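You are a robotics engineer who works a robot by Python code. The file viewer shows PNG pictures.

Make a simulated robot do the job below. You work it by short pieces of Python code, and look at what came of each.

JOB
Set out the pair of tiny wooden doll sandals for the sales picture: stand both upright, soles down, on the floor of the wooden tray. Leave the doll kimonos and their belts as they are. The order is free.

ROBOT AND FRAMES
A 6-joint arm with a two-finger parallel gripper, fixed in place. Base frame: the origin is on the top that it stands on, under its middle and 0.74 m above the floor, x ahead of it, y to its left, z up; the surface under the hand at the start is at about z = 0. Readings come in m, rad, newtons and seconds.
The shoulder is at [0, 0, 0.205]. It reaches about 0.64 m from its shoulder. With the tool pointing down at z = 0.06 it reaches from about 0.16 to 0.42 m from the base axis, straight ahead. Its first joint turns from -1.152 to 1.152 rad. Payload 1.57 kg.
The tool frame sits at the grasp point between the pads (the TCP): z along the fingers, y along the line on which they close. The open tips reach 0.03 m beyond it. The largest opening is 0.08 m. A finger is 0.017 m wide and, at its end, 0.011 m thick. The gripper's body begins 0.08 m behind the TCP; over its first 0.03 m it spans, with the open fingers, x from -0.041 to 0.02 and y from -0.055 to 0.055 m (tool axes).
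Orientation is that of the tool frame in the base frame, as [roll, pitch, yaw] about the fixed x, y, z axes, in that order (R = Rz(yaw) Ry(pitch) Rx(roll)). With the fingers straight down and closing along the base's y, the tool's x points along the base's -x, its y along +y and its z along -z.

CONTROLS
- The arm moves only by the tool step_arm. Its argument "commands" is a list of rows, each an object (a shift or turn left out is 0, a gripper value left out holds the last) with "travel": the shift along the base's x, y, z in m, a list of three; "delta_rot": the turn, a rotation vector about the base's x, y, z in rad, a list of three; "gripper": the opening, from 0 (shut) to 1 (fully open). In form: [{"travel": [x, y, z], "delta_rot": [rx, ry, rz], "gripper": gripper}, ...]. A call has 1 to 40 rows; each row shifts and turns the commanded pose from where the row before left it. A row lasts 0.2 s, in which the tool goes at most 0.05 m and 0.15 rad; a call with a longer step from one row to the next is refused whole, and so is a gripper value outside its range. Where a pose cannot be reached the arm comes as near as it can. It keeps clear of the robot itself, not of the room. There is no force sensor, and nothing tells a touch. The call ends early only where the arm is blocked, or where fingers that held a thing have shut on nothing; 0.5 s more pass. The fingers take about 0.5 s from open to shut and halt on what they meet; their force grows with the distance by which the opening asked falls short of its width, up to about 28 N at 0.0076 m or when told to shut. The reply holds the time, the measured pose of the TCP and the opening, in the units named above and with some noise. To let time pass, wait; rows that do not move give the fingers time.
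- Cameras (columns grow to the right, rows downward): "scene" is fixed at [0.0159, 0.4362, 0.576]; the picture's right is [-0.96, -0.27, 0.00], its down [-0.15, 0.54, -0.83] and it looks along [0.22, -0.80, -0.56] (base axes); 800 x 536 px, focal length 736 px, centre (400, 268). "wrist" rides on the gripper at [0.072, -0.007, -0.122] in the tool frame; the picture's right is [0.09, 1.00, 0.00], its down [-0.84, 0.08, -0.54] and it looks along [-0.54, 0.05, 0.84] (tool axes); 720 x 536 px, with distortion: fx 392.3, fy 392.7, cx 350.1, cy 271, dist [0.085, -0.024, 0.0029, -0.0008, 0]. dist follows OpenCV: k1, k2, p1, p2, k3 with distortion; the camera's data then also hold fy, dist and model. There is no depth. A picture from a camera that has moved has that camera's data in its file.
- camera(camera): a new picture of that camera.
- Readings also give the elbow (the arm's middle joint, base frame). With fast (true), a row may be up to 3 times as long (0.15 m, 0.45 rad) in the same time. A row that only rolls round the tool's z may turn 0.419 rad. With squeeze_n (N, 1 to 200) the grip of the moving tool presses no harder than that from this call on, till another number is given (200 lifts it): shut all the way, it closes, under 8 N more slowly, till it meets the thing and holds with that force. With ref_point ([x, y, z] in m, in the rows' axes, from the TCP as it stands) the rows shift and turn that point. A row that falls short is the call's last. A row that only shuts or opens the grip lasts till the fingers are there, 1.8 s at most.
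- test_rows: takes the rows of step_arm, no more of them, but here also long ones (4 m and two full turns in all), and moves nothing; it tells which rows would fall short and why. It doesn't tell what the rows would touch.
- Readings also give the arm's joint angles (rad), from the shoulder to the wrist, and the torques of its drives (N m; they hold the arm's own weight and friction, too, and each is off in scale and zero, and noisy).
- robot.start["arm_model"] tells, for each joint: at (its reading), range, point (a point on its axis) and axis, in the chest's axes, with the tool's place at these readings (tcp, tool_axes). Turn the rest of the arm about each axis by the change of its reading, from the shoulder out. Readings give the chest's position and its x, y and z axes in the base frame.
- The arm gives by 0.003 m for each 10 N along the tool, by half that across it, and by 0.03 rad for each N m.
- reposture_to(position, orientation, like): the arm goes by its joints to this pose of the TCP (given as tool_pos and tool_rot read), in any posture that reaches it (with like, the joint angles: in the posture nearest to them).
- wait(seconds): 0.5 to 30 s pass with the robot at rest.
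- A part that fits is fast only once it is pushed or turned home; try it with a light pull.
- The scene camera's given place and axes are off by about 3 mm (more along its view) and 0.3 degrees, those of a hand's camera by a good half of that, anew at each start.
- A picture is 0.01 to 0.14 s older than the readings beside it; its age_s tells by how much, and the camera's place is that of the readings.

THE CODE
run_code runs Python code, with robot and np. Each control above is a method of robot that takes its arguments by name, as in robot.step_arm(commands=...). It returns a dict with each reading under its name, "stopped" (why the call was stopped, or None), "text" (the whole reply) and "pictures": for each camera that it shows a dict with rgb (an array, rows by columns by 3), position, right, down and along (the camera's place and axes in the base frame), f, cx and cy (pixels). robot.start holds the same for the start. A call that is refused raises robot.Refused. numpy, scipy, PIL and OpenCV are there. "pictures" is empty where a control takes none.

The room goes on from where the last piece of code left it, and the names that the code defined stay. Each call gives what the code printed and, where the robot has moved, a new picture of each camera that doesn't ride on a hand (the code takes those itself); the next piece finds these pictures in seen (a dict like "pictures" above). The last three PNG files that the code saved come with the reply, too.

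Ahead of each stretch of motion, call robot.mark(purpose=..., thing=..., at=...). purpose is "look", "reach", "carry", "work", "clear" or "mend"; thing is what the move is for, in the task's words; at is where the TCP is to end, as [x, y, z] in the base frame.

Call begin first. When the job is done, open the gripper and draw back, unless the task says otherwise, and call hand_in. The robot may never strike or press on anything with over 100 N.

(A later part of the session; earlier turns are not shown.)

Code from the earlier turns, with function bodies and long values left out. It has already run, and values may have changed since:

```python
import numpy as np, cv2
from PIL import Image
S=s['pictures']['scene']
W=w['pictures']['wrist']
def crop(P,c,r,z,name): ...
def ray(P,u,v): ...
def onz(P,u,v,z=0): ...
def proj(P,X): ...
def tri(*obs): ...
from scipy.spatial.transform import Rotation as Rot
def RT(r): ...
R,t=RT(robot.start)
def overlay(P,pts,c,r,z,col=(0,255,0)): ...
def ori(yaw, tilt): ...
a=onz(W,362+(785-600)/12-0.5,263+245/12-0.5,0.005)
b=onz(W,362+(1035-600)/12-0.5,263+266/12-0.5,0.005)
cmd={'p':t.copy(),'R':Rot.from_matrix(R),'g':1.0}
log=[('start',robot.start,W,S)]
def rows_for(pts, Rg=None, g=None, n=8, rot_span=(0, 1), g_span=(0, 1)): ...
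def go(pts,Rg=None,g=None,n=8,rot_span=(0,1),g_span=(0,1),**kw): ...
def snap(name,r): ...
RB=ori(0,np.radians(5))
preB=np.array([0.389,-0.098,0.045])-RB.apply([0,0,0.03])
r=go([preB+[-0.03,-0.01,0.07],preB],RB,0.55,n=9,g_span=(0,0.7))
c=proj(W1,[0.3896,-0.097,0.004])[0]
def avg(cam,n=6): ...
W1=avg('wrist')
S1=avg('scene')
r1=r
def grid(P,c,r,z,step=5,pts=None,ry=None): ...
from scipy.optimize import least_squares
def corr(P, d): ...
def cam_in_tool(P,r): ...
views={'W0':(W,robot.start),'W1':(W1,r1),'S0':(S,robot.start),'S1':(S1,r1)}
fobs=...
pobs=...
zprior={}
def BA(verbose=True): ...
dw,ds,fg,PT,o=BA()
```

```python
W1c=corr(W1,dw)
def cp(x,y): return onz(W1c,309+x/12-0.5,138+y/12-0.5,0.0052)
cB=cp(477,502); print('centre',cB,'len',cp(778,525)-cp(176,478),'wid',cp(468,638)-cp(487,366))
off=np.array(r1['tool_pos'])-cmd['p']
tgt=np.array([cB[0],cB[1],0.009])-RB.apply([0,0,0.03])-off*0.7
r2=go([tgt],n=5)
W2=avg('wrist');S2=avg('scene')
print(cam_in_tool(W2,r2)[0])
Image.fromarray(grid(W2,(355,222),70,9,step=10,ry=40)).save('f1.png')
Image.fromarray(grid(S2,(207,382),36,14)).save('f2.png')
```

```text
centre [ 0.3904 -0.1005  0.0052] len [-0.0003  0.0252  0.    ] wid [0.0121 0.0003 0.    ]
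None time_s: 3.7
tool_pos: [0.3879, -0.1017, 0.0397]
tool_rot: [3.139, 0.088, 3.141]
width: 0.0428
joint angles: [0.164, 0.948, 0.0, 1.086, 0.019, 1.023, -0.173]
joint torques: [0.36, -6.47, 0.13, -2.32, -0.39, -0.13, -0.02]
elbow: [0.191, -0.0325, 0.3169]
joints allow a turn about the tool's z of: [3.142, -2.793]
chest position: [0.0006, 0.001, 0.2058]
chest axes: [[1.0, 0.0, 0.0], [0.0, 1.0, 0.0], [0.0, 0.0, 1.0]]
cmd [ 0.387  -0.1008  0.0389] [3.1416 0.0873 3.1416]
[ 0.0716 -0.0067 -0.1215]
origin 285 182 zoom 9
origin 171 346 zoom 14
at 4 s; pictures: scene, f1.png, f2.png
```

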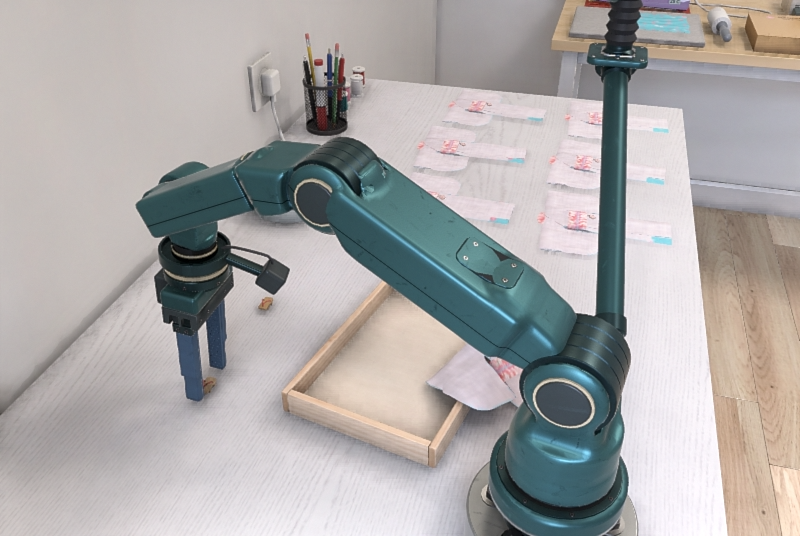

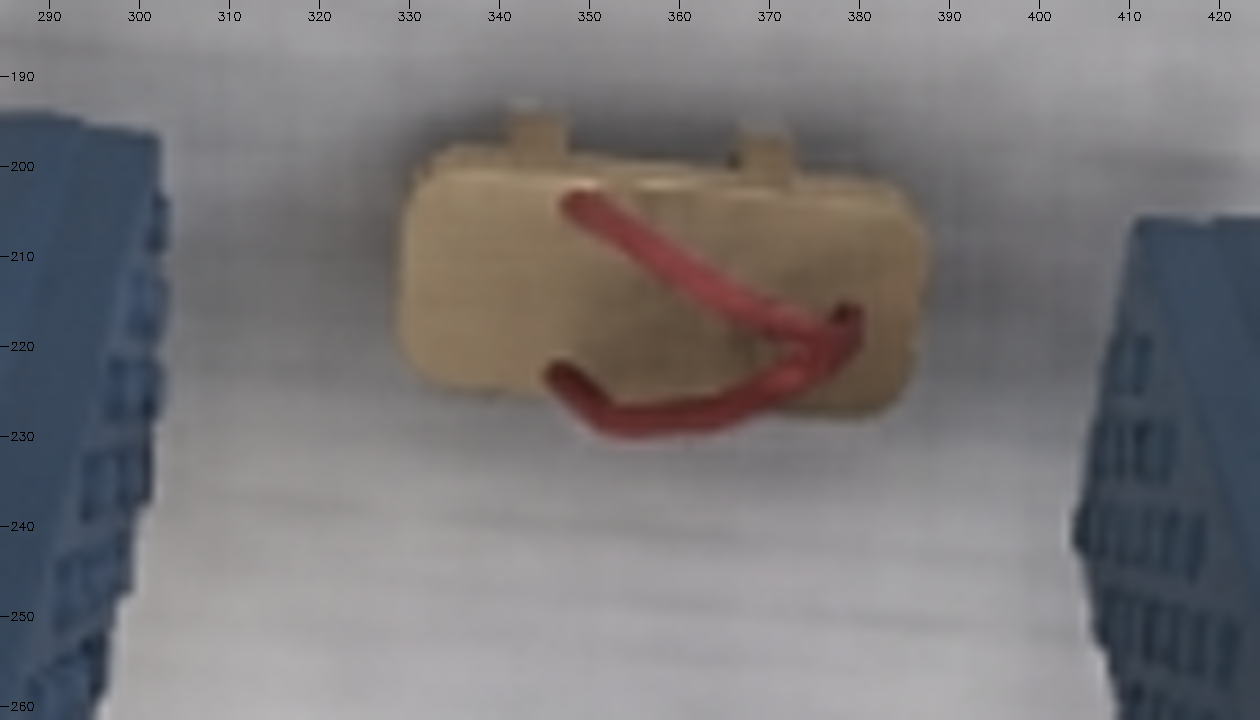

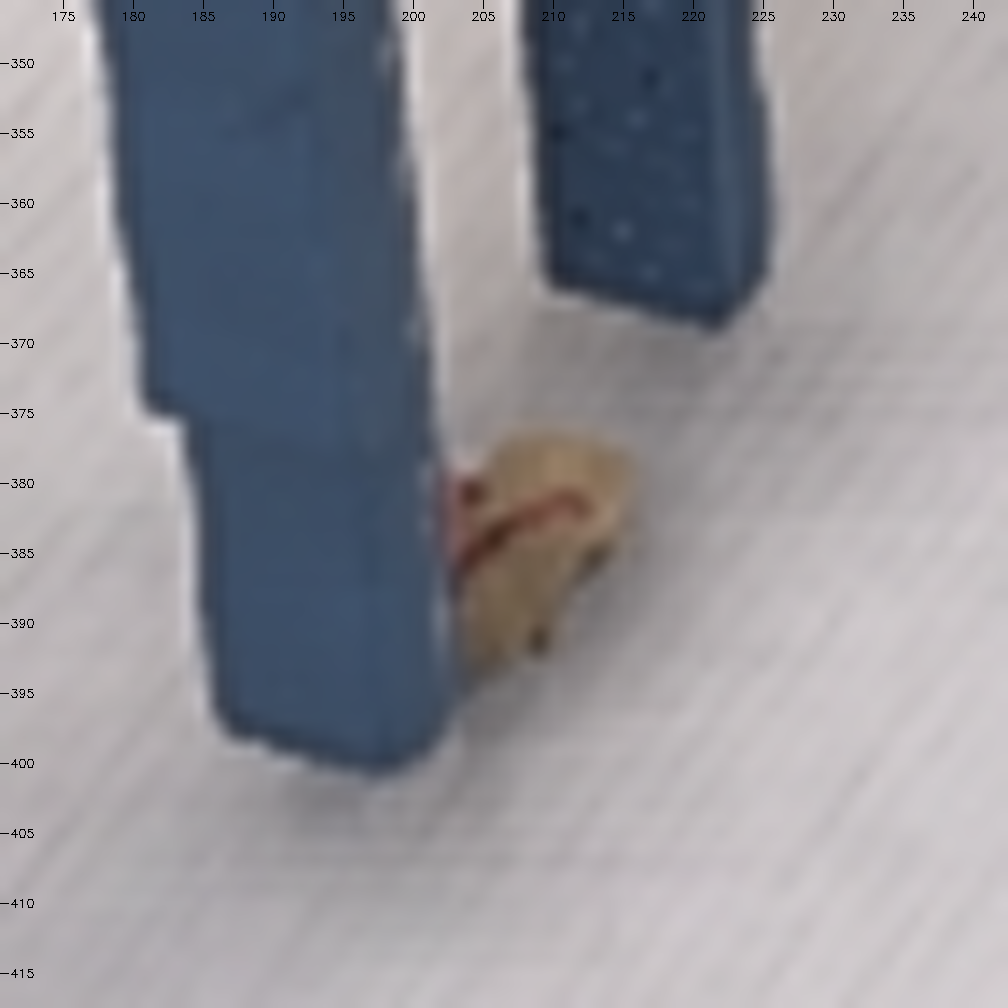

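```python
cits=[cam_in_tool(P,rr) for P,rr in((W,robot.start),(W1,r1),(W2,r2))]
Mct=Rot.from_matrix([c[1] for c in cits]).mean().as_matrix(); pct=np.array([0.0718,-0.0066,-0.1216])
def pose_from_cam(P,width):
    M=Rot.from_matrix(np.stack([P['right'],P['down'],P['along']],1)).as_matrix()
    Rt=M@Mct.T
    return {'tool_rot':Rot.from_matrix(Rt).as_euler('xyz'),'tool_pos':P['position']-Rt@pct,'width':width}
am=robot.start['arm_model']
def fk(q):
    T=np.eye(4)
    for qi,a0,p,ax in zip(q,am['at'],am['point'],am['axis']):
        Rj=Rot.from_rotvec(np.array(ax)*(qi-a0)).as_matrix(); J=np.eye(4);J[:3,:3]=Rj;J[:3,3]=np.array(p)-Rj@p; T=T@J
    return T[:3,:3]@am['tcp']+T[:3,3]+[0,0,0.205]
for k,(P,Sx,rr) in enumerate(((W,S,robot.start),(W1,S1,r1),(W2,S2,r2))):
    pc=pose_from_cam(P,rr['width']); print(pc['tool_pos'],pc['tool_rot'],rr['tool_pos'],fk(rr['joint angles']))
    views['W%d'%k]=(P,pc);views['S%d'%k]=(Sx,pc)
fobs+=[('S2',-1,-1,209.7,366.0),('S2',1,-1,222.2,369.2)]
def q2(x,y): return (285+x/9-0.5,182+y/9-0.5)
pobs['Btoe'].append(('W2',*q2(847,316)));pobs['Bn'].append(('W2',*q2(577,203)));pobs['Bf'].append(('W2',*q2(559,374)))
pobs['Bt1'].append(('W2',*q2(539,112)));pobs['Bt2'].append(('W2',*q2(767,132)))
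pobs['Bn'].append(('S2',211.8,381.8));pobs['Bf'].append(('S2',204.2,380.7))
dw,ds,fg,PT,o=BA(); print(np.round(o.fun,1))
R2,t2=RT(views['W2'][1]); print('tip centre',t2+R2@[0,0,0.03+fg[2]], 'cmd tip',cmd['p']+RB.apply([0,0,0.03]))
W2c=corr(W2,dw); zt=np.mean([PT[k][2] for k in('Btoe','Bn','Bf')])
print('centre',onz(W2c,*q2(660,293),zt))
```

```text
[ 0.2098 -0.1561  0.2437] [-3.1408  0.0013  3.1415] [0.2095, -0.1572, 0.2443] [ 0.2102 -0.1559  0.2443]
[ 0.3875 -0.0964  0.0736] [3.1377 0.0871 3.1406] [0.3875, -0.0975, 0.0748] [ 0.3871 -0.097   0.0747]
[ 0.3881 -0.102   0.0396] [3.139  0.0877 3.1389] [0.3879, -0.1017, 0.0397] [ 0.3876 -0.1016  0.039 ]
cost 36.599057978052755 n 101 max 2.3488862638211003
dw [-0.0013 -0.0001  0.0005 -0.0031 -0.0034 -0.0066] [0.0002 0.0005 0.001  0.001  0.001  0.0019]
ds [ 0.0022  0.0001 -0.0001  0.004  -0.0026 -0.0025] [0.002  0.0022 0.0022 0.0027 0.0026 0.0019]
fg [ 0.0002  0.001  -0.0001] [0.0001 0.0002 0.0009]
Btoe [ 0.3908 -0.0913  0.0051] [0.0005 0.0002 0.0012]
Bn [ 0.3862 -0.1047  0.0049] [0.0005 0.0002 0.0012]
Bf [ 0.3958 -0.1046  0.0045] [0.0005 0.0002 0.0012]
Atoe [ 0.3919 -0.2522  0.0047] [0.0007 0.0008 0.0014]
An [ 0.3863 -0.2644  0.0069] [0.001  0.0009 0.0017]
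Af [ 0.3962 -0.2647  0.0062] [0.001  0.0009 0.0017]
Bt1 [ 0.3862 -0.1067 -0.0036] [0.0005 0.0002 0.0013]
Bt2 [ 0.3856 -0.0955 -0.0025] [0.0005 0.0002 0.0013]
[ 0.6 -0.7 -0.1 -0.6 -0.1  0.9 -0.2  0.1  0.1 -0.7 -0.2 -0.2  0.4  0.5
 -0.5  0.1  0.3 -0.2  0.4  0.4 -0.9  0.2 -0.6  0.7 -0.4 -1.4  0.2 -0.9
 -2.1  1.2  1.1  0.2 -0.5 -0.3  1.4 -1.3 -2.3  0.6  0.2  0.7  0.   0.1
  1.9 -0.7  0.   0.1 -2.3  0.8 -0.1  0.1 -0.   0.2  2.1 -0.7 -0.  -0.2
 -0.4  0.2  0.4 -0.5 -0.5  0.6  0.1 -0.6 -0.5 -0.4  0.  -0.3 -0.3 -0.2
 -2.   1.3  1.6  0.6  0.5 -0.4  1.6 -0.4 -2.2  0.9  0.9  0.5  0.2 -0.1
  1.8 -0.3 -0.7 -0.   0.3 -0.9 -1.  -1.9  0.7  0.  -0.   0.7 -0.5 -0.5
  0.2  1.  -0.1]
tip centre [ 0.3907 -0.1019  0.0098] cmd tip [ 0.3896 -0.1008  0.0091]
centre [ 0.3909 -0.1006  0.0049]
at 4 s; pictures: none, as the robot has not moved
```

```python
TA=Rot.from_matrix(np.array(am['tool_axes']).T).as_matrix()
def fkT(q):
    T=np.eye(4)
    for qi,a0,p,ax in zip(q,am['at'],am['point'],am['axis']):
        Rj=Rot.from_rotvec(np.array(ax)*(qi-a0)).as_matrix(); J=np.eye(4);J[:3,:3]=Rj;J[:3,3]=np.array(p)-Rj@p; T=T@J
    return T[:3,:3]@TA,T[:3,:3]@am['tcp']+T[:3,3]+[0,0,0.205]
def addview(k,P,Sx,rr):
    Rf,tf=fkT(rr['joint angles'])
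    pc={'tool_rot':Rot.from_matrix(Rf).as_euler('xyz'),'tool_pos':tf,'width':rr['width']}
    Q=dict(P);Q['position']=tf+Rf@pct;Q['right'],Q['down'],Q['along']=(Rf@Mct).T
    views['W%d'%k]=(Q,pc);views['S%d'%k]=(Sx,pc)
    print(k,tf,pc['tool_rot'])
for k,a in enumerate(((W,S,robot.start),(W1,S1,r1),(W2,S2,r2))): addview(k,*a)
dw,ds,fg,PT,o=BA()
R2,t2=RT(views['W2'][1]); print('tip centre',t2+R2@[0,0,0.03+fg[2]], 'cmd tip',cmd['p']+RB.apply([0,0,0.03]))
W2c=corr(views['W2'][0],dw); zt=np.mean([PT[k][2] for k in('Btoe','Bn','Bf')])
print('centre',onz(W2c,*q2(660,293),zt))
e=onz(W2c,*q2(539,171),zt); print('edge',e)
for z in (0,-0.001,-0.002,-0.003): print(onz(W2c,*q2(539,112),z))
```

```text
0 [ 0.2102 -0.1559  0.2443] [-3.1414  0.0004 -3.1415]
1 [ 0.3871 -0.097   0.0747] [3.14   0.0867 3.1405]
2 [ 0.3876 -0.1016  0.039 ] [3.1393 0.086  3.1414]
cost 9.744015185284633 n 101 max 1.5175717783210416
dw [-0.0016  0.0004  0.001   0.0002 -0.0025  0.0003] [0.0002 0.0005 0.001  0.001  0.001  0.0019]
ds [-0.0008 -0.0009 -0.0007  0.0033  0.0014 -0.0037] [0.002  0.0022 0.0022 0.0027 0.0026 0.0019]
fg [ 0.0001  0.0009 -0.0001] [0.0001 0.0002 0.0009]
Btoe [ 0.3902 -0.0913  0.0053] [0.0005 0.0002 0.0012]
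Bn [ 0.3856 -0.1046  0.0052] [0.0005 0.0002 0.0012]
Bf [ 0.3952 -0.1046  0.0048] [0.0005 0.0002 0.0012]
Atoe [ 0.3902 -0.2517  0.0062] [0.0006 0.0008 0.0014]
An [ 0.3845 -0.2637  0.0075] [0.001  0.0009 0.0017]
Af [ 0.3945 -0.264   0.0067] [0.001  0.0009 0.0017]
Bt1 [ 0.3855 -0.1067 -0.0033] [0.0005 0.0002 0.0013]
Bt2 [ 0.385  -0.0955 -0.0022] [0.0005 0.0002 0.0013]
tip centre [ 0.3902 -0.1015  0.0092] cmd tip [ 0.3896 -0.1008  0.0091]
centre [ 0.3899 -0.1002  0.0051]
edge [ 0.3841 -0.1065  0.0051]
[ 0.3836 -0.1066  0.    ]
[ 0.3842 -0.1066 -0.001 ]
[ 0.3847 -0.1066 -0.002 ]
[ 0.3852 -0.1066 -0.003 ]
at 4 s; pictures: none, as the robot has not moved
```

```python
robot.mark(purpose='reach',thing='nearer wooden doll sandal',at=list(cmd['p']+[0,0.0008,-0.0077]))
rows,new,_=rows_for([cmd['p']+[0,0.0008,-0.0077]],n=3)
rows+=[{},{'gripper':0.0}]
r3=robot.step_arm(commands=rows,squeeze_n=6); cmd.update(new); cmd['g']=0.0
print(r3['stopped'],r3['text'])
W3=avg('wrist');S3=avg('scene'); addview(3,W3,S3,r3)
Image.fromarray(grid(W3,(355,222),70,9,step=10,ry=40)).save('f1.png')
Image.fromarray(grid(S3,(207,382),36,14)).save('f2.png')
```

```text
None time_s: 6.3
tool_pos: [0.3873, -0.0989, 0.0312]
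tool_rot: [3.139, 0.088, 3.141]
width: 0.0244
joint angles: [0.155, 0.956, 0.0, 1.114, 0.017, 0.986, -0.166]
joint torques: [-0.07, -6.96, 0.08, -2.11, -0.37, -0.03, 0.02]
elbow: [0.1954, -0.0323, 0.3187]
joints allow a turn about the tool's z of: [3.142, -2.793]
chest position: [0.0006, 0.001, 0.2058]
chest axes: [[1.0, 0.0, 0.0], [0.0, 1.0, 0.0], [0.0, 0.0, 1.0]]
3 [ 0.3871 -0.0983  0.031 ] [ 3.1409  0.0867 -3.1393]
origin 285 182 zoom 9
origin 171 346 zoom 14
at 6 s; pictures: scene, f1.png, f2.png
```

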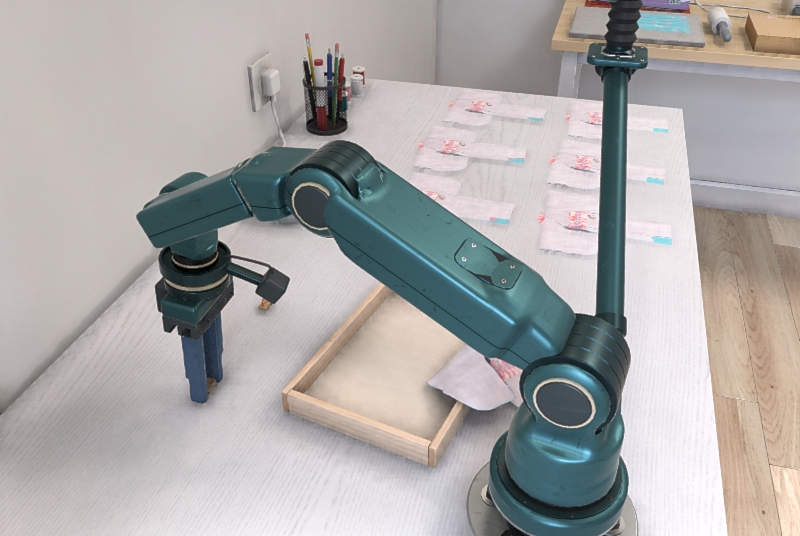

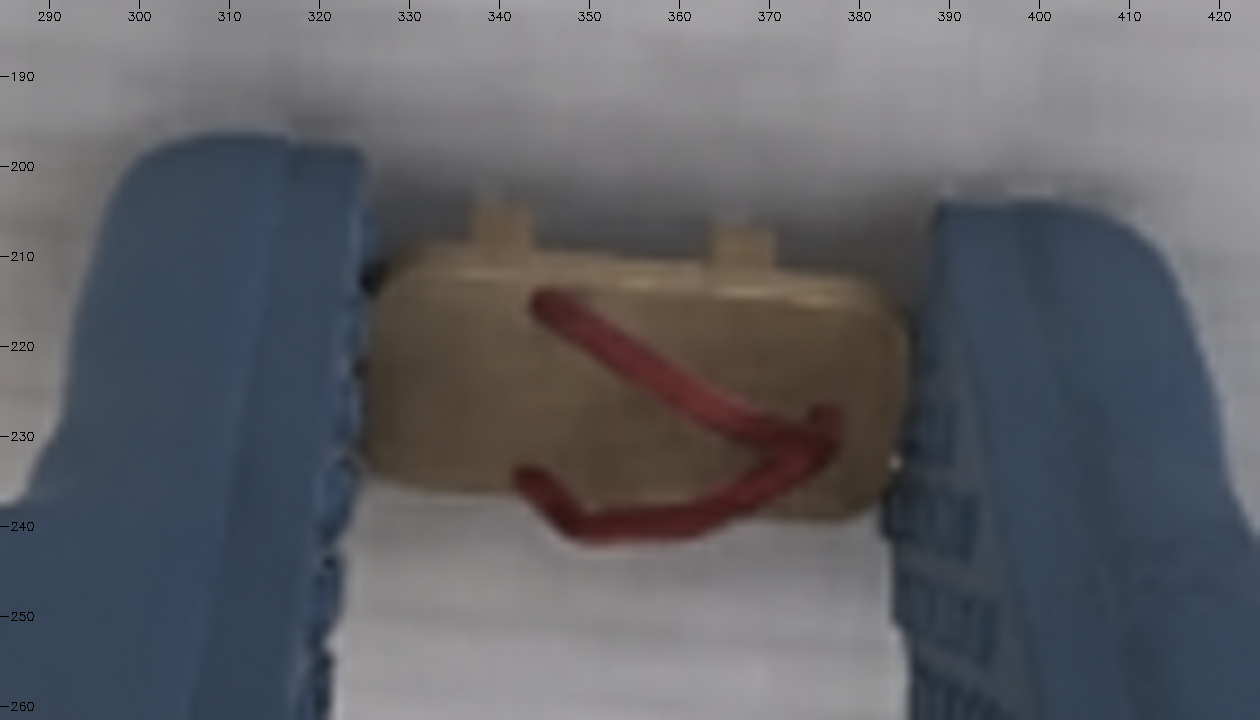

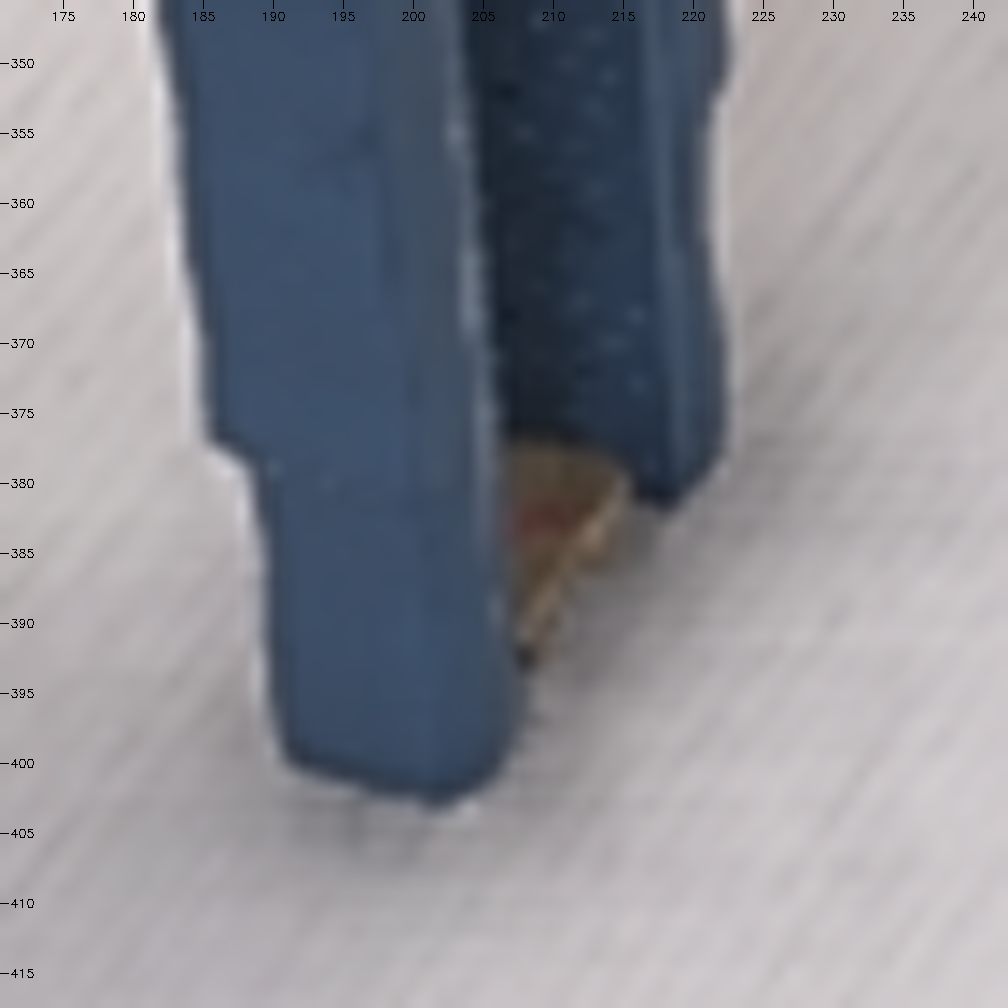

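```python
Image.fromarray(np.hstack([grid(S,(395,283),20,16),grid(W,(135,125),20,16)])).save('f1.png')
Image.fromarray(np.hstack([grid(S1,(295,398),20,16),grid(W,(410,203),20,16)])).save('f2.png')
# top-down view
def ortho(P,z,x0=0.04,x1=0.34,y0=-0.38,y1=-0.02,res=0.0005):
    xs=np.arange(x1,x0,-res);ys=np.arange(y1,y0,-res)
    G=np.stack(np.meshgrid(xs,ys,indexing='ij'),-1); G=np.concatenate([G,np.full(G.shape[:2]+(1,),z)],-1)
    uv=proj(P,G.reshape(-1,3)).reshape(G.shape[:2]+(2,)).astype(np.float32)
    a=cv2.remap(P['rgb'],uv[...,0],uv[...,1],cv2.INTER_CUBIC)
    for x in np.arange(0,0.6,0.05):
        i=int((x1-x)/res); cv2.line(a,(0,i),(10,i),(0,160,0)); cv2.putText(a,'%.2f'%x,(12,i+4),0,0.4,(0,160,0))
    for y in np.arange(-0.5,0.2,0.05):
        j=int((y1-y)/res); cv2.line(a,(j,0),(j,10),(0,160,0)); cv2.putText(a,'%.2f'%y,(j-15,22),0,0.4,(0,160,0))
    return a
S0c=corr(S,ds);W0c=corr(views['W0'][0],dw)
Image.fromarray(np.hstack([ortho(S0c,0.006),ortho(W0c,0.006)])).save('o.png')
```

```text
origin 375 263 zoom 16
origin 115 105 zoom 16
origin 275 378 zoom 16
origin 390 183 zoom 16
at 6 s; pictures: f1.png, f2.png, o.png
```

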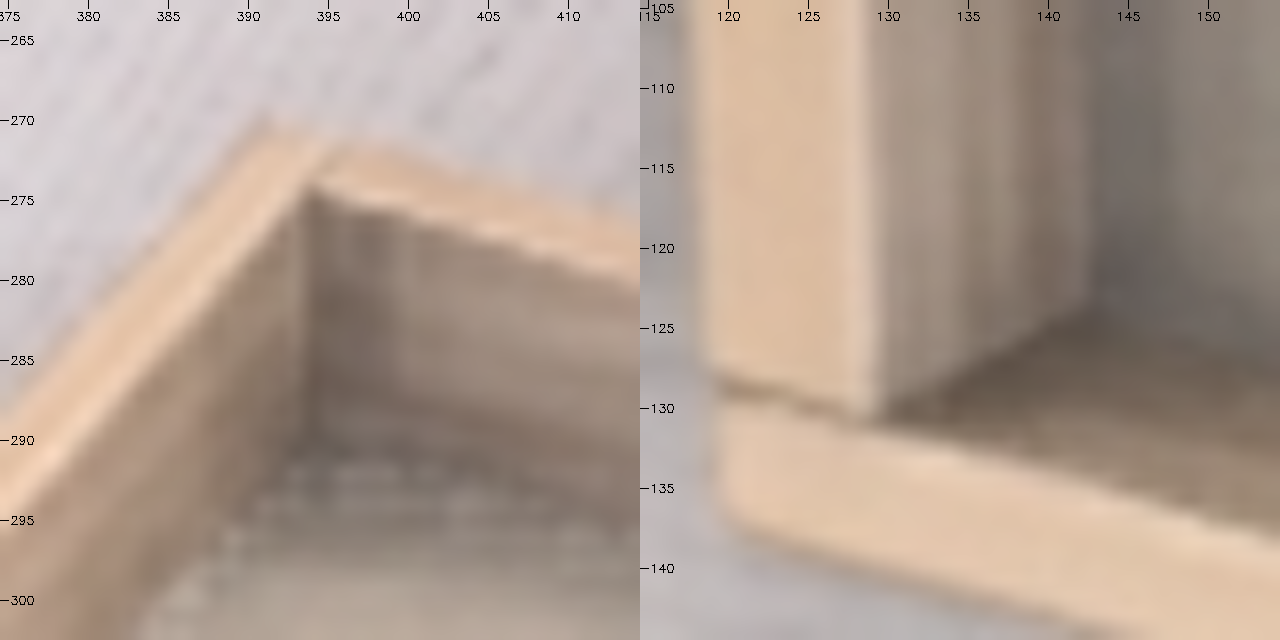

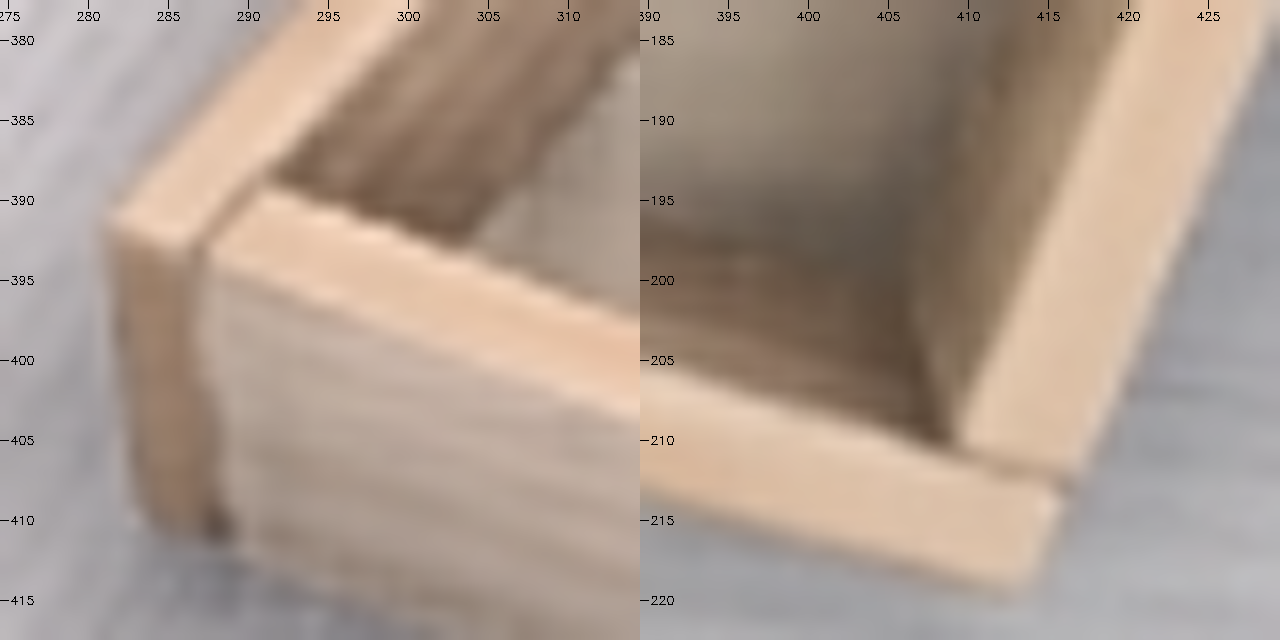

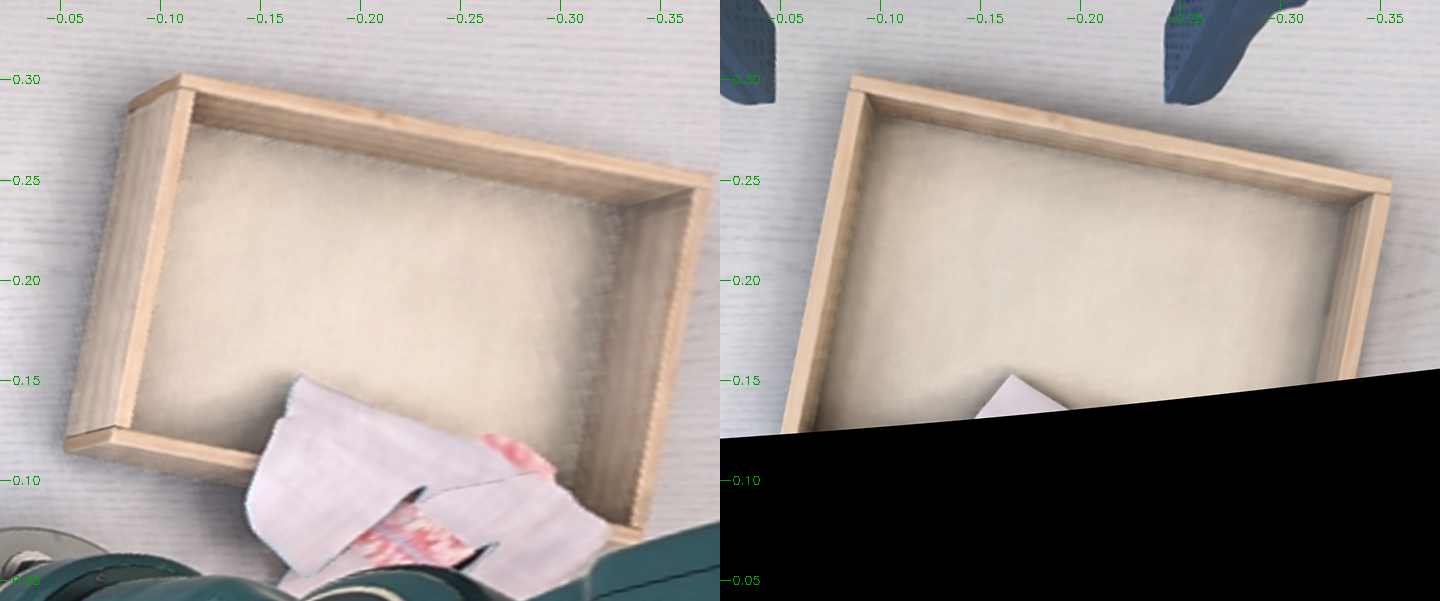

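```python
pobs['Tfar_top']=[('S0',393.6,274.3),('W0',128.8,131.0)]
pobs['Tfar_floor']=[('S0',393.5,290.5),('W0',142.7,123.6)]
pobs['Tnear_top']=[('S1',291.0,388.5),('W0',409.0,210.7)]
pobs['Tnear_out']=[('S1',286.8,393.5),('W0',416.3,212.8)]
dw,ds,fg,PT,o=BA()
S0c=corr(S,ds);W0c=corr(views['W0'][0],dw)
def zon(P,xy,u,v):
    zs=np.linspace(-0.01,0.03,401); uv=proj(P,np.c_[np.tile(xy[:2],(401,1)),zs]); d=np.linalg.norm(uv-[u,v],axis=1); return zs[d.argmin()],d.min()
print('floor far S',zon(S0c,PT['Tfar_top'],393.5,290.5),'W',zon(W0c,PT['Tfar_top'],142.7,123.6))
print('floor near W',zon(W0c,PT['Tnear_top'],406.3,200.3))
print('table near S',zon(S0c,PT['Tnear_out'],288.6,411.7))
```

```text
cost 10.076499928632076 n 117 max 1.57022088901914
dw [-0.0016  0.0004  0.0011  0.0003 -0.0025  0.    ] [0.0002 0.0005 0.001  0.001  0.001  0.0019]
ds [-0.0013 -0.001  -0.0009  0.0031  0.0021 -0.0033] [0.0019 0.0022 0.0019 0.0027 0.0023 0.0018]
fg [ 0.0001  0.0009 -0.0001] [0.0001 0.0002 0.0009]
Btoe [ 0.3902 -0.0913  0.0053] [0.0005 0.0002 0.0012]
Bn [ 0.3856 -0.1046  0.0052] [0.0005 0.0002 0.0012]
Bf [ 0.3952 -0.1046  0.0047] [0.0005 0.0002 0.0012]
Atoe [ 0.3902 -0.2517  0.0062] [0.0006 0.0008 0.0014]
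An [ 0.3845 -0.2636  0.0075] [0.001  0.0008 0.0016]
Af [ 0.3944 -0.264   0.0067] [0.001  0.0009 0.0017]
Bt1 [ 0.3855 -0.1067 -0.0033] [0.0005 0.0002 0.0013]
Bt2 [ 0.385  -0.0955 -0.0022] [0.0005 0.0002 0.0013]
Tfar_top [ 0.2377 -0.3364  0.0278] [0.0008 0.0012 0.002 ]
Tfar_floor [ 0.2379 -0.3371  0.0009] [0.0008 0.0012 0.0021]
Tnear_top [ 0.2843 -0.0967  0.0281] [0.0005 0.0005 0.0013]
Tnear_out [ 0.2863 -0.0894  0.027 ] [0.0005 0.0005 0.0013]
floor far S (np.float64(0.0014999999999999996), np.float64(0.15579582652524848)) W (np.float64(0.0022000000000000006), np.float64(0.2675769096732453))
floor near W (np.float64(0.004), np.float64(0.32084957181214047))
table near S (np.float64(0.0), np.float64(0.07821693449127612))
at 6 s; pictures: none, as the robot has not moved
```

```python
yawT=np.radians(-11)
RBp=ori(yawT,np.radians(5))
placeB=np.array([0.205,-0.198,0.0]); tB=placeB-RBp.apply([0,0,0.03]); tB[2]=0.031+0.004
pre=tB+[0,0,0.007]
pts=[cmd['p']+[-0.005,-0.002,0.10],pre+[0,0,0.09],pre]
rows,new,path=rows_for(pts,RBp,n=14,rot_span=(0.15,0.85)); print(path)
robot.mark(purpose='carry',thing='nearer wooden doll sandal',at=list(tB))
r4=go(pts,RBp,n=14,rot_span=(0.15,0.85))
W4=avg('wrist');S4=avg('scene'); addview(4,W4,S4,r4)
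Image.fromarray(grid(W4,(355,222),70,9,step=10,ry=40)).save('f1.png')
Image.fromarray(W4['rgb']).save('w.png')
```

```text
[[ 0.3867 -0.1002  0.0353]
 [ 0.3847 -0.1011  0.0465]
 [ 0.3785 -0.1043  0.0625]
 [ 0.3657 -0.111   0.0796]
 [ 0.3464 -0.1212  0.0939]
 [ 0.3226 -0.1337  0.1034]
 [ 0.2966 -0.1475  0.1077]
 [ 0.2704 -0.1614  0.1066]
 [ 0.2458 -0.1744  0.1002]
 [ 0.2253 -0.1854  0.0885]
 [ 0.2111 -0.1929  0.073 ]
 [ 0.2043 -0.1965  0.0573]
 [ 0.2026 -0.1974  0.0461]
 [ 0.2024 -0.1975  0.042 ]]
None time_s: 9.7
tool_pos: [0.2029, -0.1975, 0.0421]
tool_rot: [3.141, 0.083, 2.953]
width: 0.0244
joint angles: [0.656, 0.494, 0.0, 1.974, 0.068, 0.599, -0.524]
joint torques: [-0.49, -4.41, -0.05, -1.25, -0.33, -0.1, 0.08]
elbow: [0.1019, -0.0792, 0.3931]
joints allow a turn about the tool's z of: [3.491, -2.443]
chest position: [0.0006, 0.001, 0.2058]
chest axes: [[1.0, 0.0, 0.0], [0.0, 1.0, 0.0], [0.0, 0.0, 1.0]]
cmd [ 0.2024 -0.1975  0.042 ] [3.1416 0.0873 2.9496]
4 [ 0.2032 -0.1969  0.0423] [3.1415 0.0847 2.9549]
origin 285 182 zoom 9
at 10 s; pictures: scene, f1.png, w.png
```

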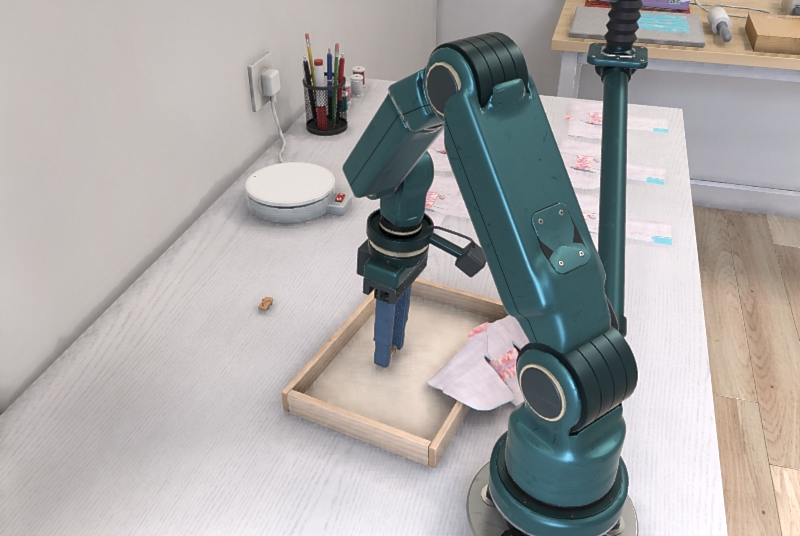

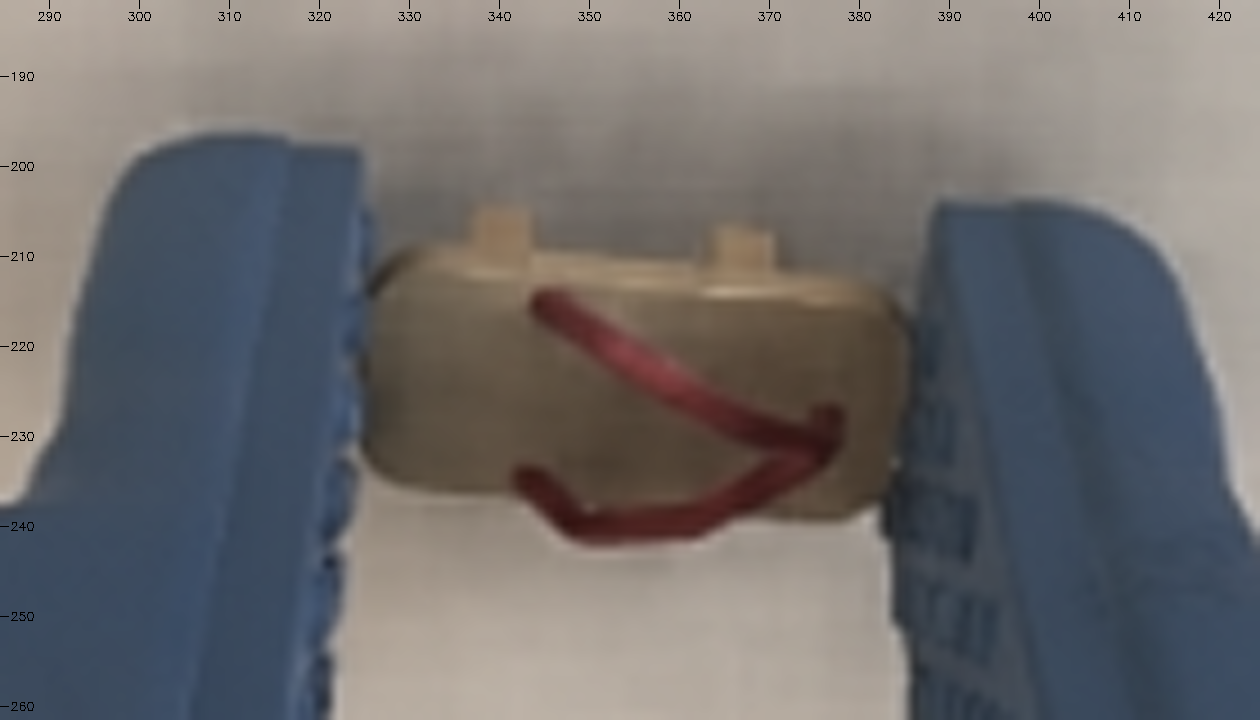

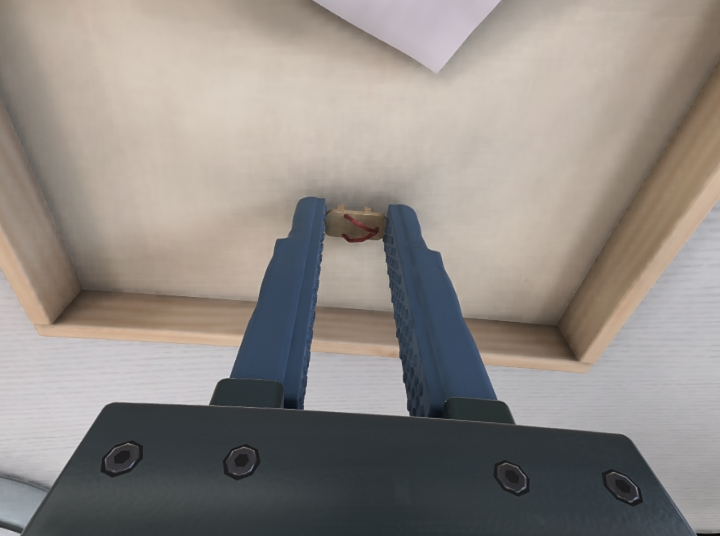

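```python
Image.fromarray(np.hstack([grid(W4,(60,310),32,11),grid(W4,(575,345),32,11)])).save('f1.png')
```

```text
origin 28 278 zoom 11
origin 543 313 zoom 11
at 10 s; pictures: f1.png
```

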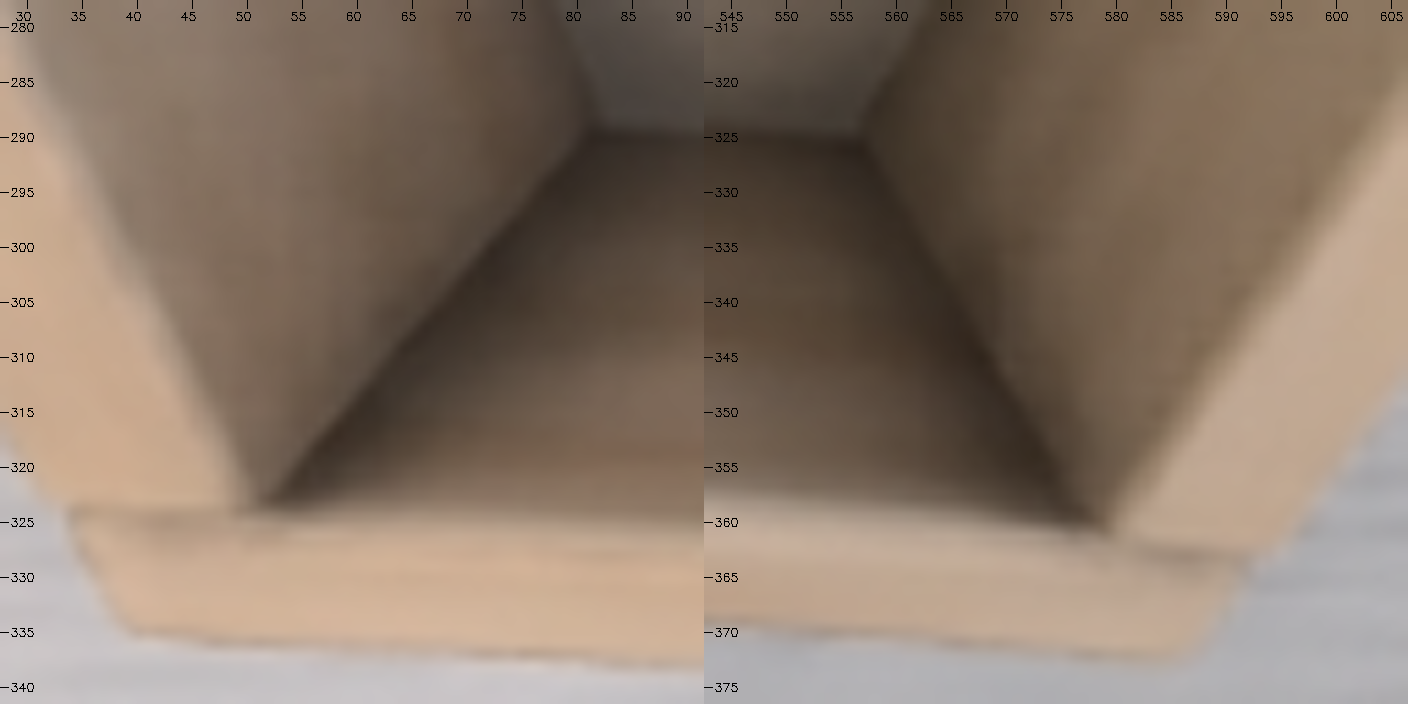

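```python
pobs['Tfar_top'].append(('W4',50.5,324.2));pobs['Tfar_floor'].append(('W4',81.8,289.2))
pobs['Tnear_top'].append(('W4',579.5,361.5));pobs['Tnear_floor']=[('W0',406.3,200.0),('W4',556.5,325.0)]
dw,ds,fg,PT,o=BA()
W4c=corr(views['W4'][0],dw);S0c=corr(S,ds);W0c=corr(views['W0'][0],dw)
print(zon(W4c,PT['Tfar_top'],81.8,289.2),zon(W4c,PT['Tnear_top'],556.5,325))
print('table near S',zon(S0c,PT['Tnear_out'],288.6,411.7))
```

```text
cost 16.4886336160373 n 127 max 1.991478219875603
dw [-0.0017  0.0004  0.0013 -0.0008 -0.002  -0.0003] [0.0002 0.0005 0.001  0.0008 0.0008 0.0014]
ds [-0.0008 -0.     -0.001   0.0052  0.0012 -0.0051] [0.0018 0.002  0.0016 0.0023 0.0022 0.0016]
fg [ 0.0001  0.0008 -0.0005] [0.0001 0.0002 0.0009]
Btoe [ 0.3902 -0.0914  0.0057] [0.0005 0.0002 0.0012]
Bn [ 0.3856 -0.1046  0.0057] [0.0005 0.0002 0.0011]
Bf [ 0.3952 -0.1046  0.0052] [0.0005 0.0002 0.0011]
Atoe [ 0.3903 -0.2512  0.0067] [0.0006 0.0007 0.0014]
An [ 0.3844 -0.2632  0.0086] [0.0009 0.0008 0.0016]
Af [ 0.3943 -0.2635  0.0078] [0.001  0.0008 0.0016]
Bt1 [ 0.3855 -0.1066 -0.0028] [0.0005 0.0002 0.0013]
Bt2 [ 0.385  -0.0955 -0.0017] [0.0005 0.0002 0.0012]
Tfar_top [ 0.2379 -0.3353  0.0292] [0.0006 0.0007 0.0011]
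Tfar_floor [ 0.2375 -0.3345  0.0057] [0.0007 0.0008 0.0012]
Tnear_top [ 0.2842 -0.0965  0.029 ] [0.0005 0.0003 0.001 ]
Tnear_out [ 0.2863 -0.0894  0.0277] [0.0005 0.0004 0.0012]
Tnear_floor [ 0.2844 -0.0969  0.0045] [0.0009 0.0005 0.0013]
(np.float64(0.0052), np.float64(0.6392118297340076)) (np.float64(0.004400000000000001), np.float64(1.2375281289226827))
table near S (np.float64(0.0005999999999999998), np.float64(0.05429602206595114))
at 10 s; pictures: none, as the robot has not moved
```

```python
tB=cmd['p'].copy(); tB[2]=0.0354
robot.mark(purpose='carry',thing='nearer wooden doll sandal',at=list(tB))
r5=go([tB],n=3)
W5=avg('wrist',3);S5=avg('scene',3); addview(5,W5,S5,r5)
robot.mark(purpose='clear',thing='nearer wooden doll sandal',at=list(tB))
r6=robot.step_arm(commands=[{'gripper':0.52}]); cmd['g']=0.52; print(r6['stopped'],r6['text'])
W6=avg('wrist');S6=avg('scene'); addview(6,W6,S6,r6)
Image.fromarray(np.vstack([grid(P,(355,222),70,7,step=10,ry=35) for P in (W5,W6)])).save('f1.png')
Image.fromarray(grid(S6,(390,355),36,14)).save('f2.png')
```

```text
None time_s: 10.7
tool_pos: [0.2018, -0.1972, 0.036]
tool_rot: [3.141, 0.083, 2.953]
width: 0.0244
joint angles: [0.656, 0.513, 0.0, 1.979, 0.07, 0.574, -0.525]
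joint torques: [0.0, -4.5, 0.06, -1.14, -0.23, -0.12, 0.02]
elbow: [0.1043, -0.079, 0.3891]
joints allow a turn about the tool's z of: [3.491, -2.443]
chest position: [0.0006, 0.001, 0.2058]
chest axes: [[1.0, 0.0, 0.0], [0.0, 1.0, 0.0], [0.0, 0.0, 1.0]]
cmd [ 0.2024 -0.1975  0.0354] [3.1416 0.0873 2.9496]
5 [ 0.2035 -0.1972  0.0365] [-3.1411  0.0855  2.9533]
None time_s: 11.2
tool_pos: [0.2017, -0.1971, 0.0359]
tool_rot: [3.141, 0.083, 2.953]
width: 0.0413
joint angles: [0.656, 0.515, 0.0, 1.981, 0.072, 0.574, -0.525]
joint torques: [-0.01, -5.04, 0.01, -1.34, -0.27, 0.0, 0.03]
elbow: [0.1043, -0.079, 0.3891]
joints allow a turn about the tool's z of: [3.491, -2.443]
chest position: [0.0006, 0.001, 0.2058]
chest axes: [[1.0, 0.0, 0.0], [0.0, 1.0, 0.0], [0.0, 0.0, 1.0]]
6 [ 0.2027 -0.1964  0.0356] [3.1392 0.0824 2.9515]
origin 285 187 zoom 7
origin 285 187 zoom 7
origin 354 319 zoom 14
at 11 s; pictures: scene, f1.png, f2.png
```

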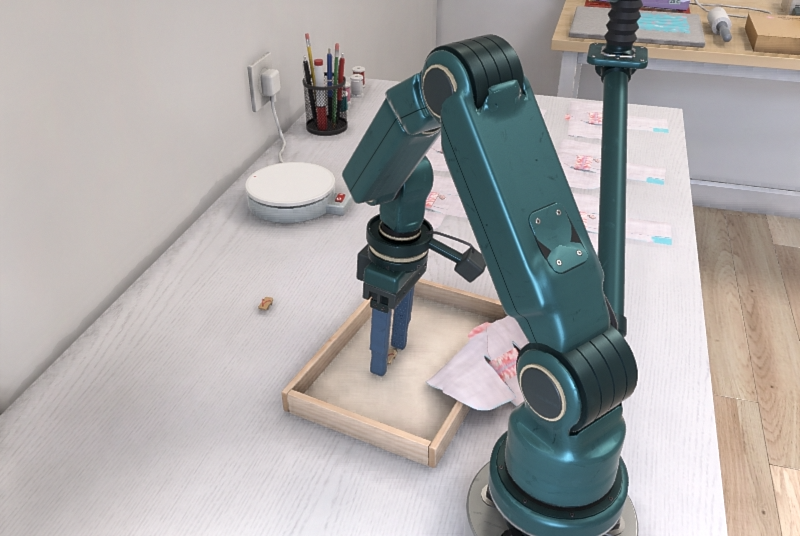

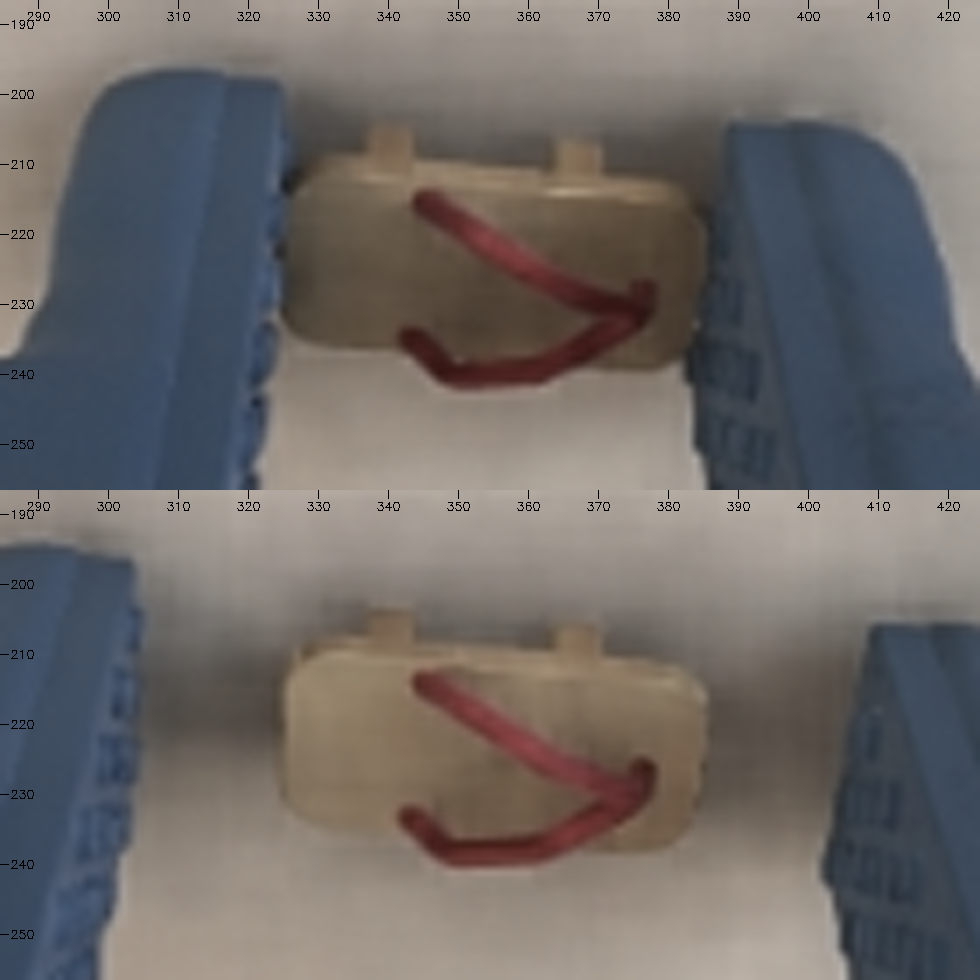

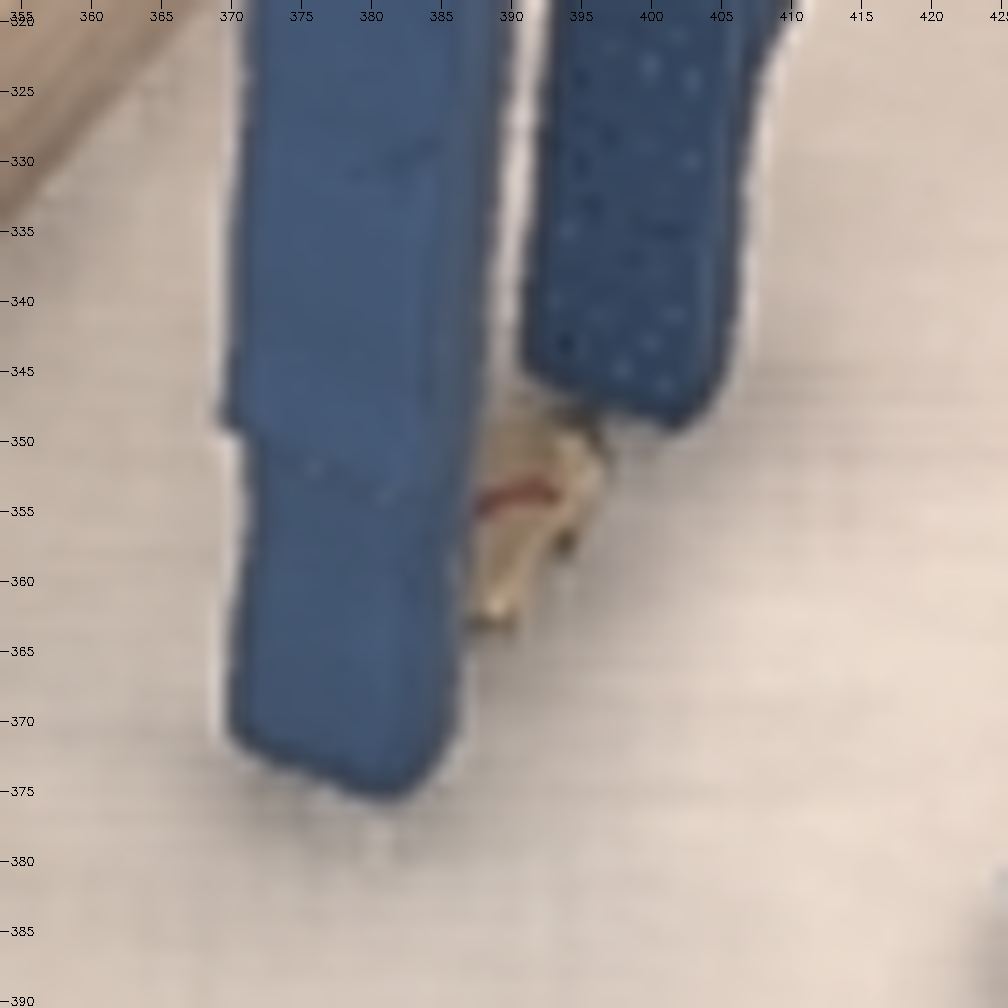

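```python
W1c=corr(views['W1'][0],dw)
for a,b in (((0,133.2),(15,134.6)),((10,158.6),(27,160.0))):
    d=onz(W1c,*b,0.006)-onz(W1c,*a,0.006); print('yaw edge',np.degrees(np.arctan2(-d[0],d[1])))
d=PT['Atoe']-(PT['An']+PT['Af'])/2; print('yaw',np.degrees(np.arctan2(-d[0],d[1])))
print(onz(W1c,18.8,147.7,0.0058))
RA=ori(np.radians(-2),np.radians(15))
cA=np.array([0.3903,-0.261,0.0])
preA=cA+[0.001,0,0.014]-RA.apply([0,0,0.03])
pts=[cmd['p']+[0,0,0.10],preA+[-0.03,0.015,0.075],preA]
rows,new,path=rows_for(pts,RA,n=13,rot_span=(0.12,0.75)); print(path)
tr=robot.test_rows(commands=rows)['text'];print(tr)
assert 'every row' in tr
robot.mark(purpose='reach',thing='farther wooden doll sandal',at=list(preA-[0,0,0.011]))
r7=go(pts,RA,n=13,rot_span=(0.12,0.75))
W7=avg('wrist');S7=avg('scene'); addview(7,W7,S7,r7)
Image.fromarray(grid(W7,(355,222),70,9,step=10,ry=40)).save('f1.png')
Image.fromarray(grid(S7,(265,300),36,14)).save('f2.png')
```

```text
yaw edge 0.7146569181817197
yaw edge 1.074857402005768
yaw -4.55327628442244
[ 0.3908 -0.252   0.0058]
[[ 0.2025 -0.1975  0.0397]
 [ 0.2039 -0.198   0.0515]
 [ 0.2095 -0.1998  0.0686]
 [ 0.2231 -0.2042  0.0865]
 [ 0.245  -0.2113  0.0993]
 [ 0.2716 -0.2201  0.1047]
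 [ 0.2992 -0.2294  0.103 ]
 [ 0.3253 -0.2384  0.0958]
 [ 0.3478 -0.2464  0.0843]
 [ 0.365  -0.2529  0.0705]
 [ 0.3762 -0.2574  0.057 ]
 [ 0.3819 -0.2599  0.0468]
 [ 0.3835 -0.2607  0.043 ]]
every row is in reach
None time_s: 14.3
tool_pos: [0.384, -0.2575, 0.0421]
tool_rot: [3.141, 0.259, 3.109]
width: 0.0413
joint angles: [0.567, 1.225, 0.0, 0.492, 0.14, 1.204, -0.569]
joint torques: [0.36, -7.23, 0.05, -2.51, -0.3, -0.12, 0.01]
elbow: [0.1877, -0.1216, 0.2588]
joints allow a turn about the tool's z of: [3.491, -2.443]
chest position: [0.0006, 0.001, 0.2058]
chest axes: [[1.0, 0.0, 0.0], [0.0, 1.0, 0.0], [0.0, 0.0, 1.0]]
cmd [ 0.3835 -0.2607  0.043 ] [3.1416 0.2618 3.1067]
7 [ 0.3833 -0.2585  0.0424] [3.1412 0.2585 3.1078]
origin 285 182 zoom 9
origin 229 264 zoom 14
at 14 s; pictures: scene, f1.png, f2.png
```

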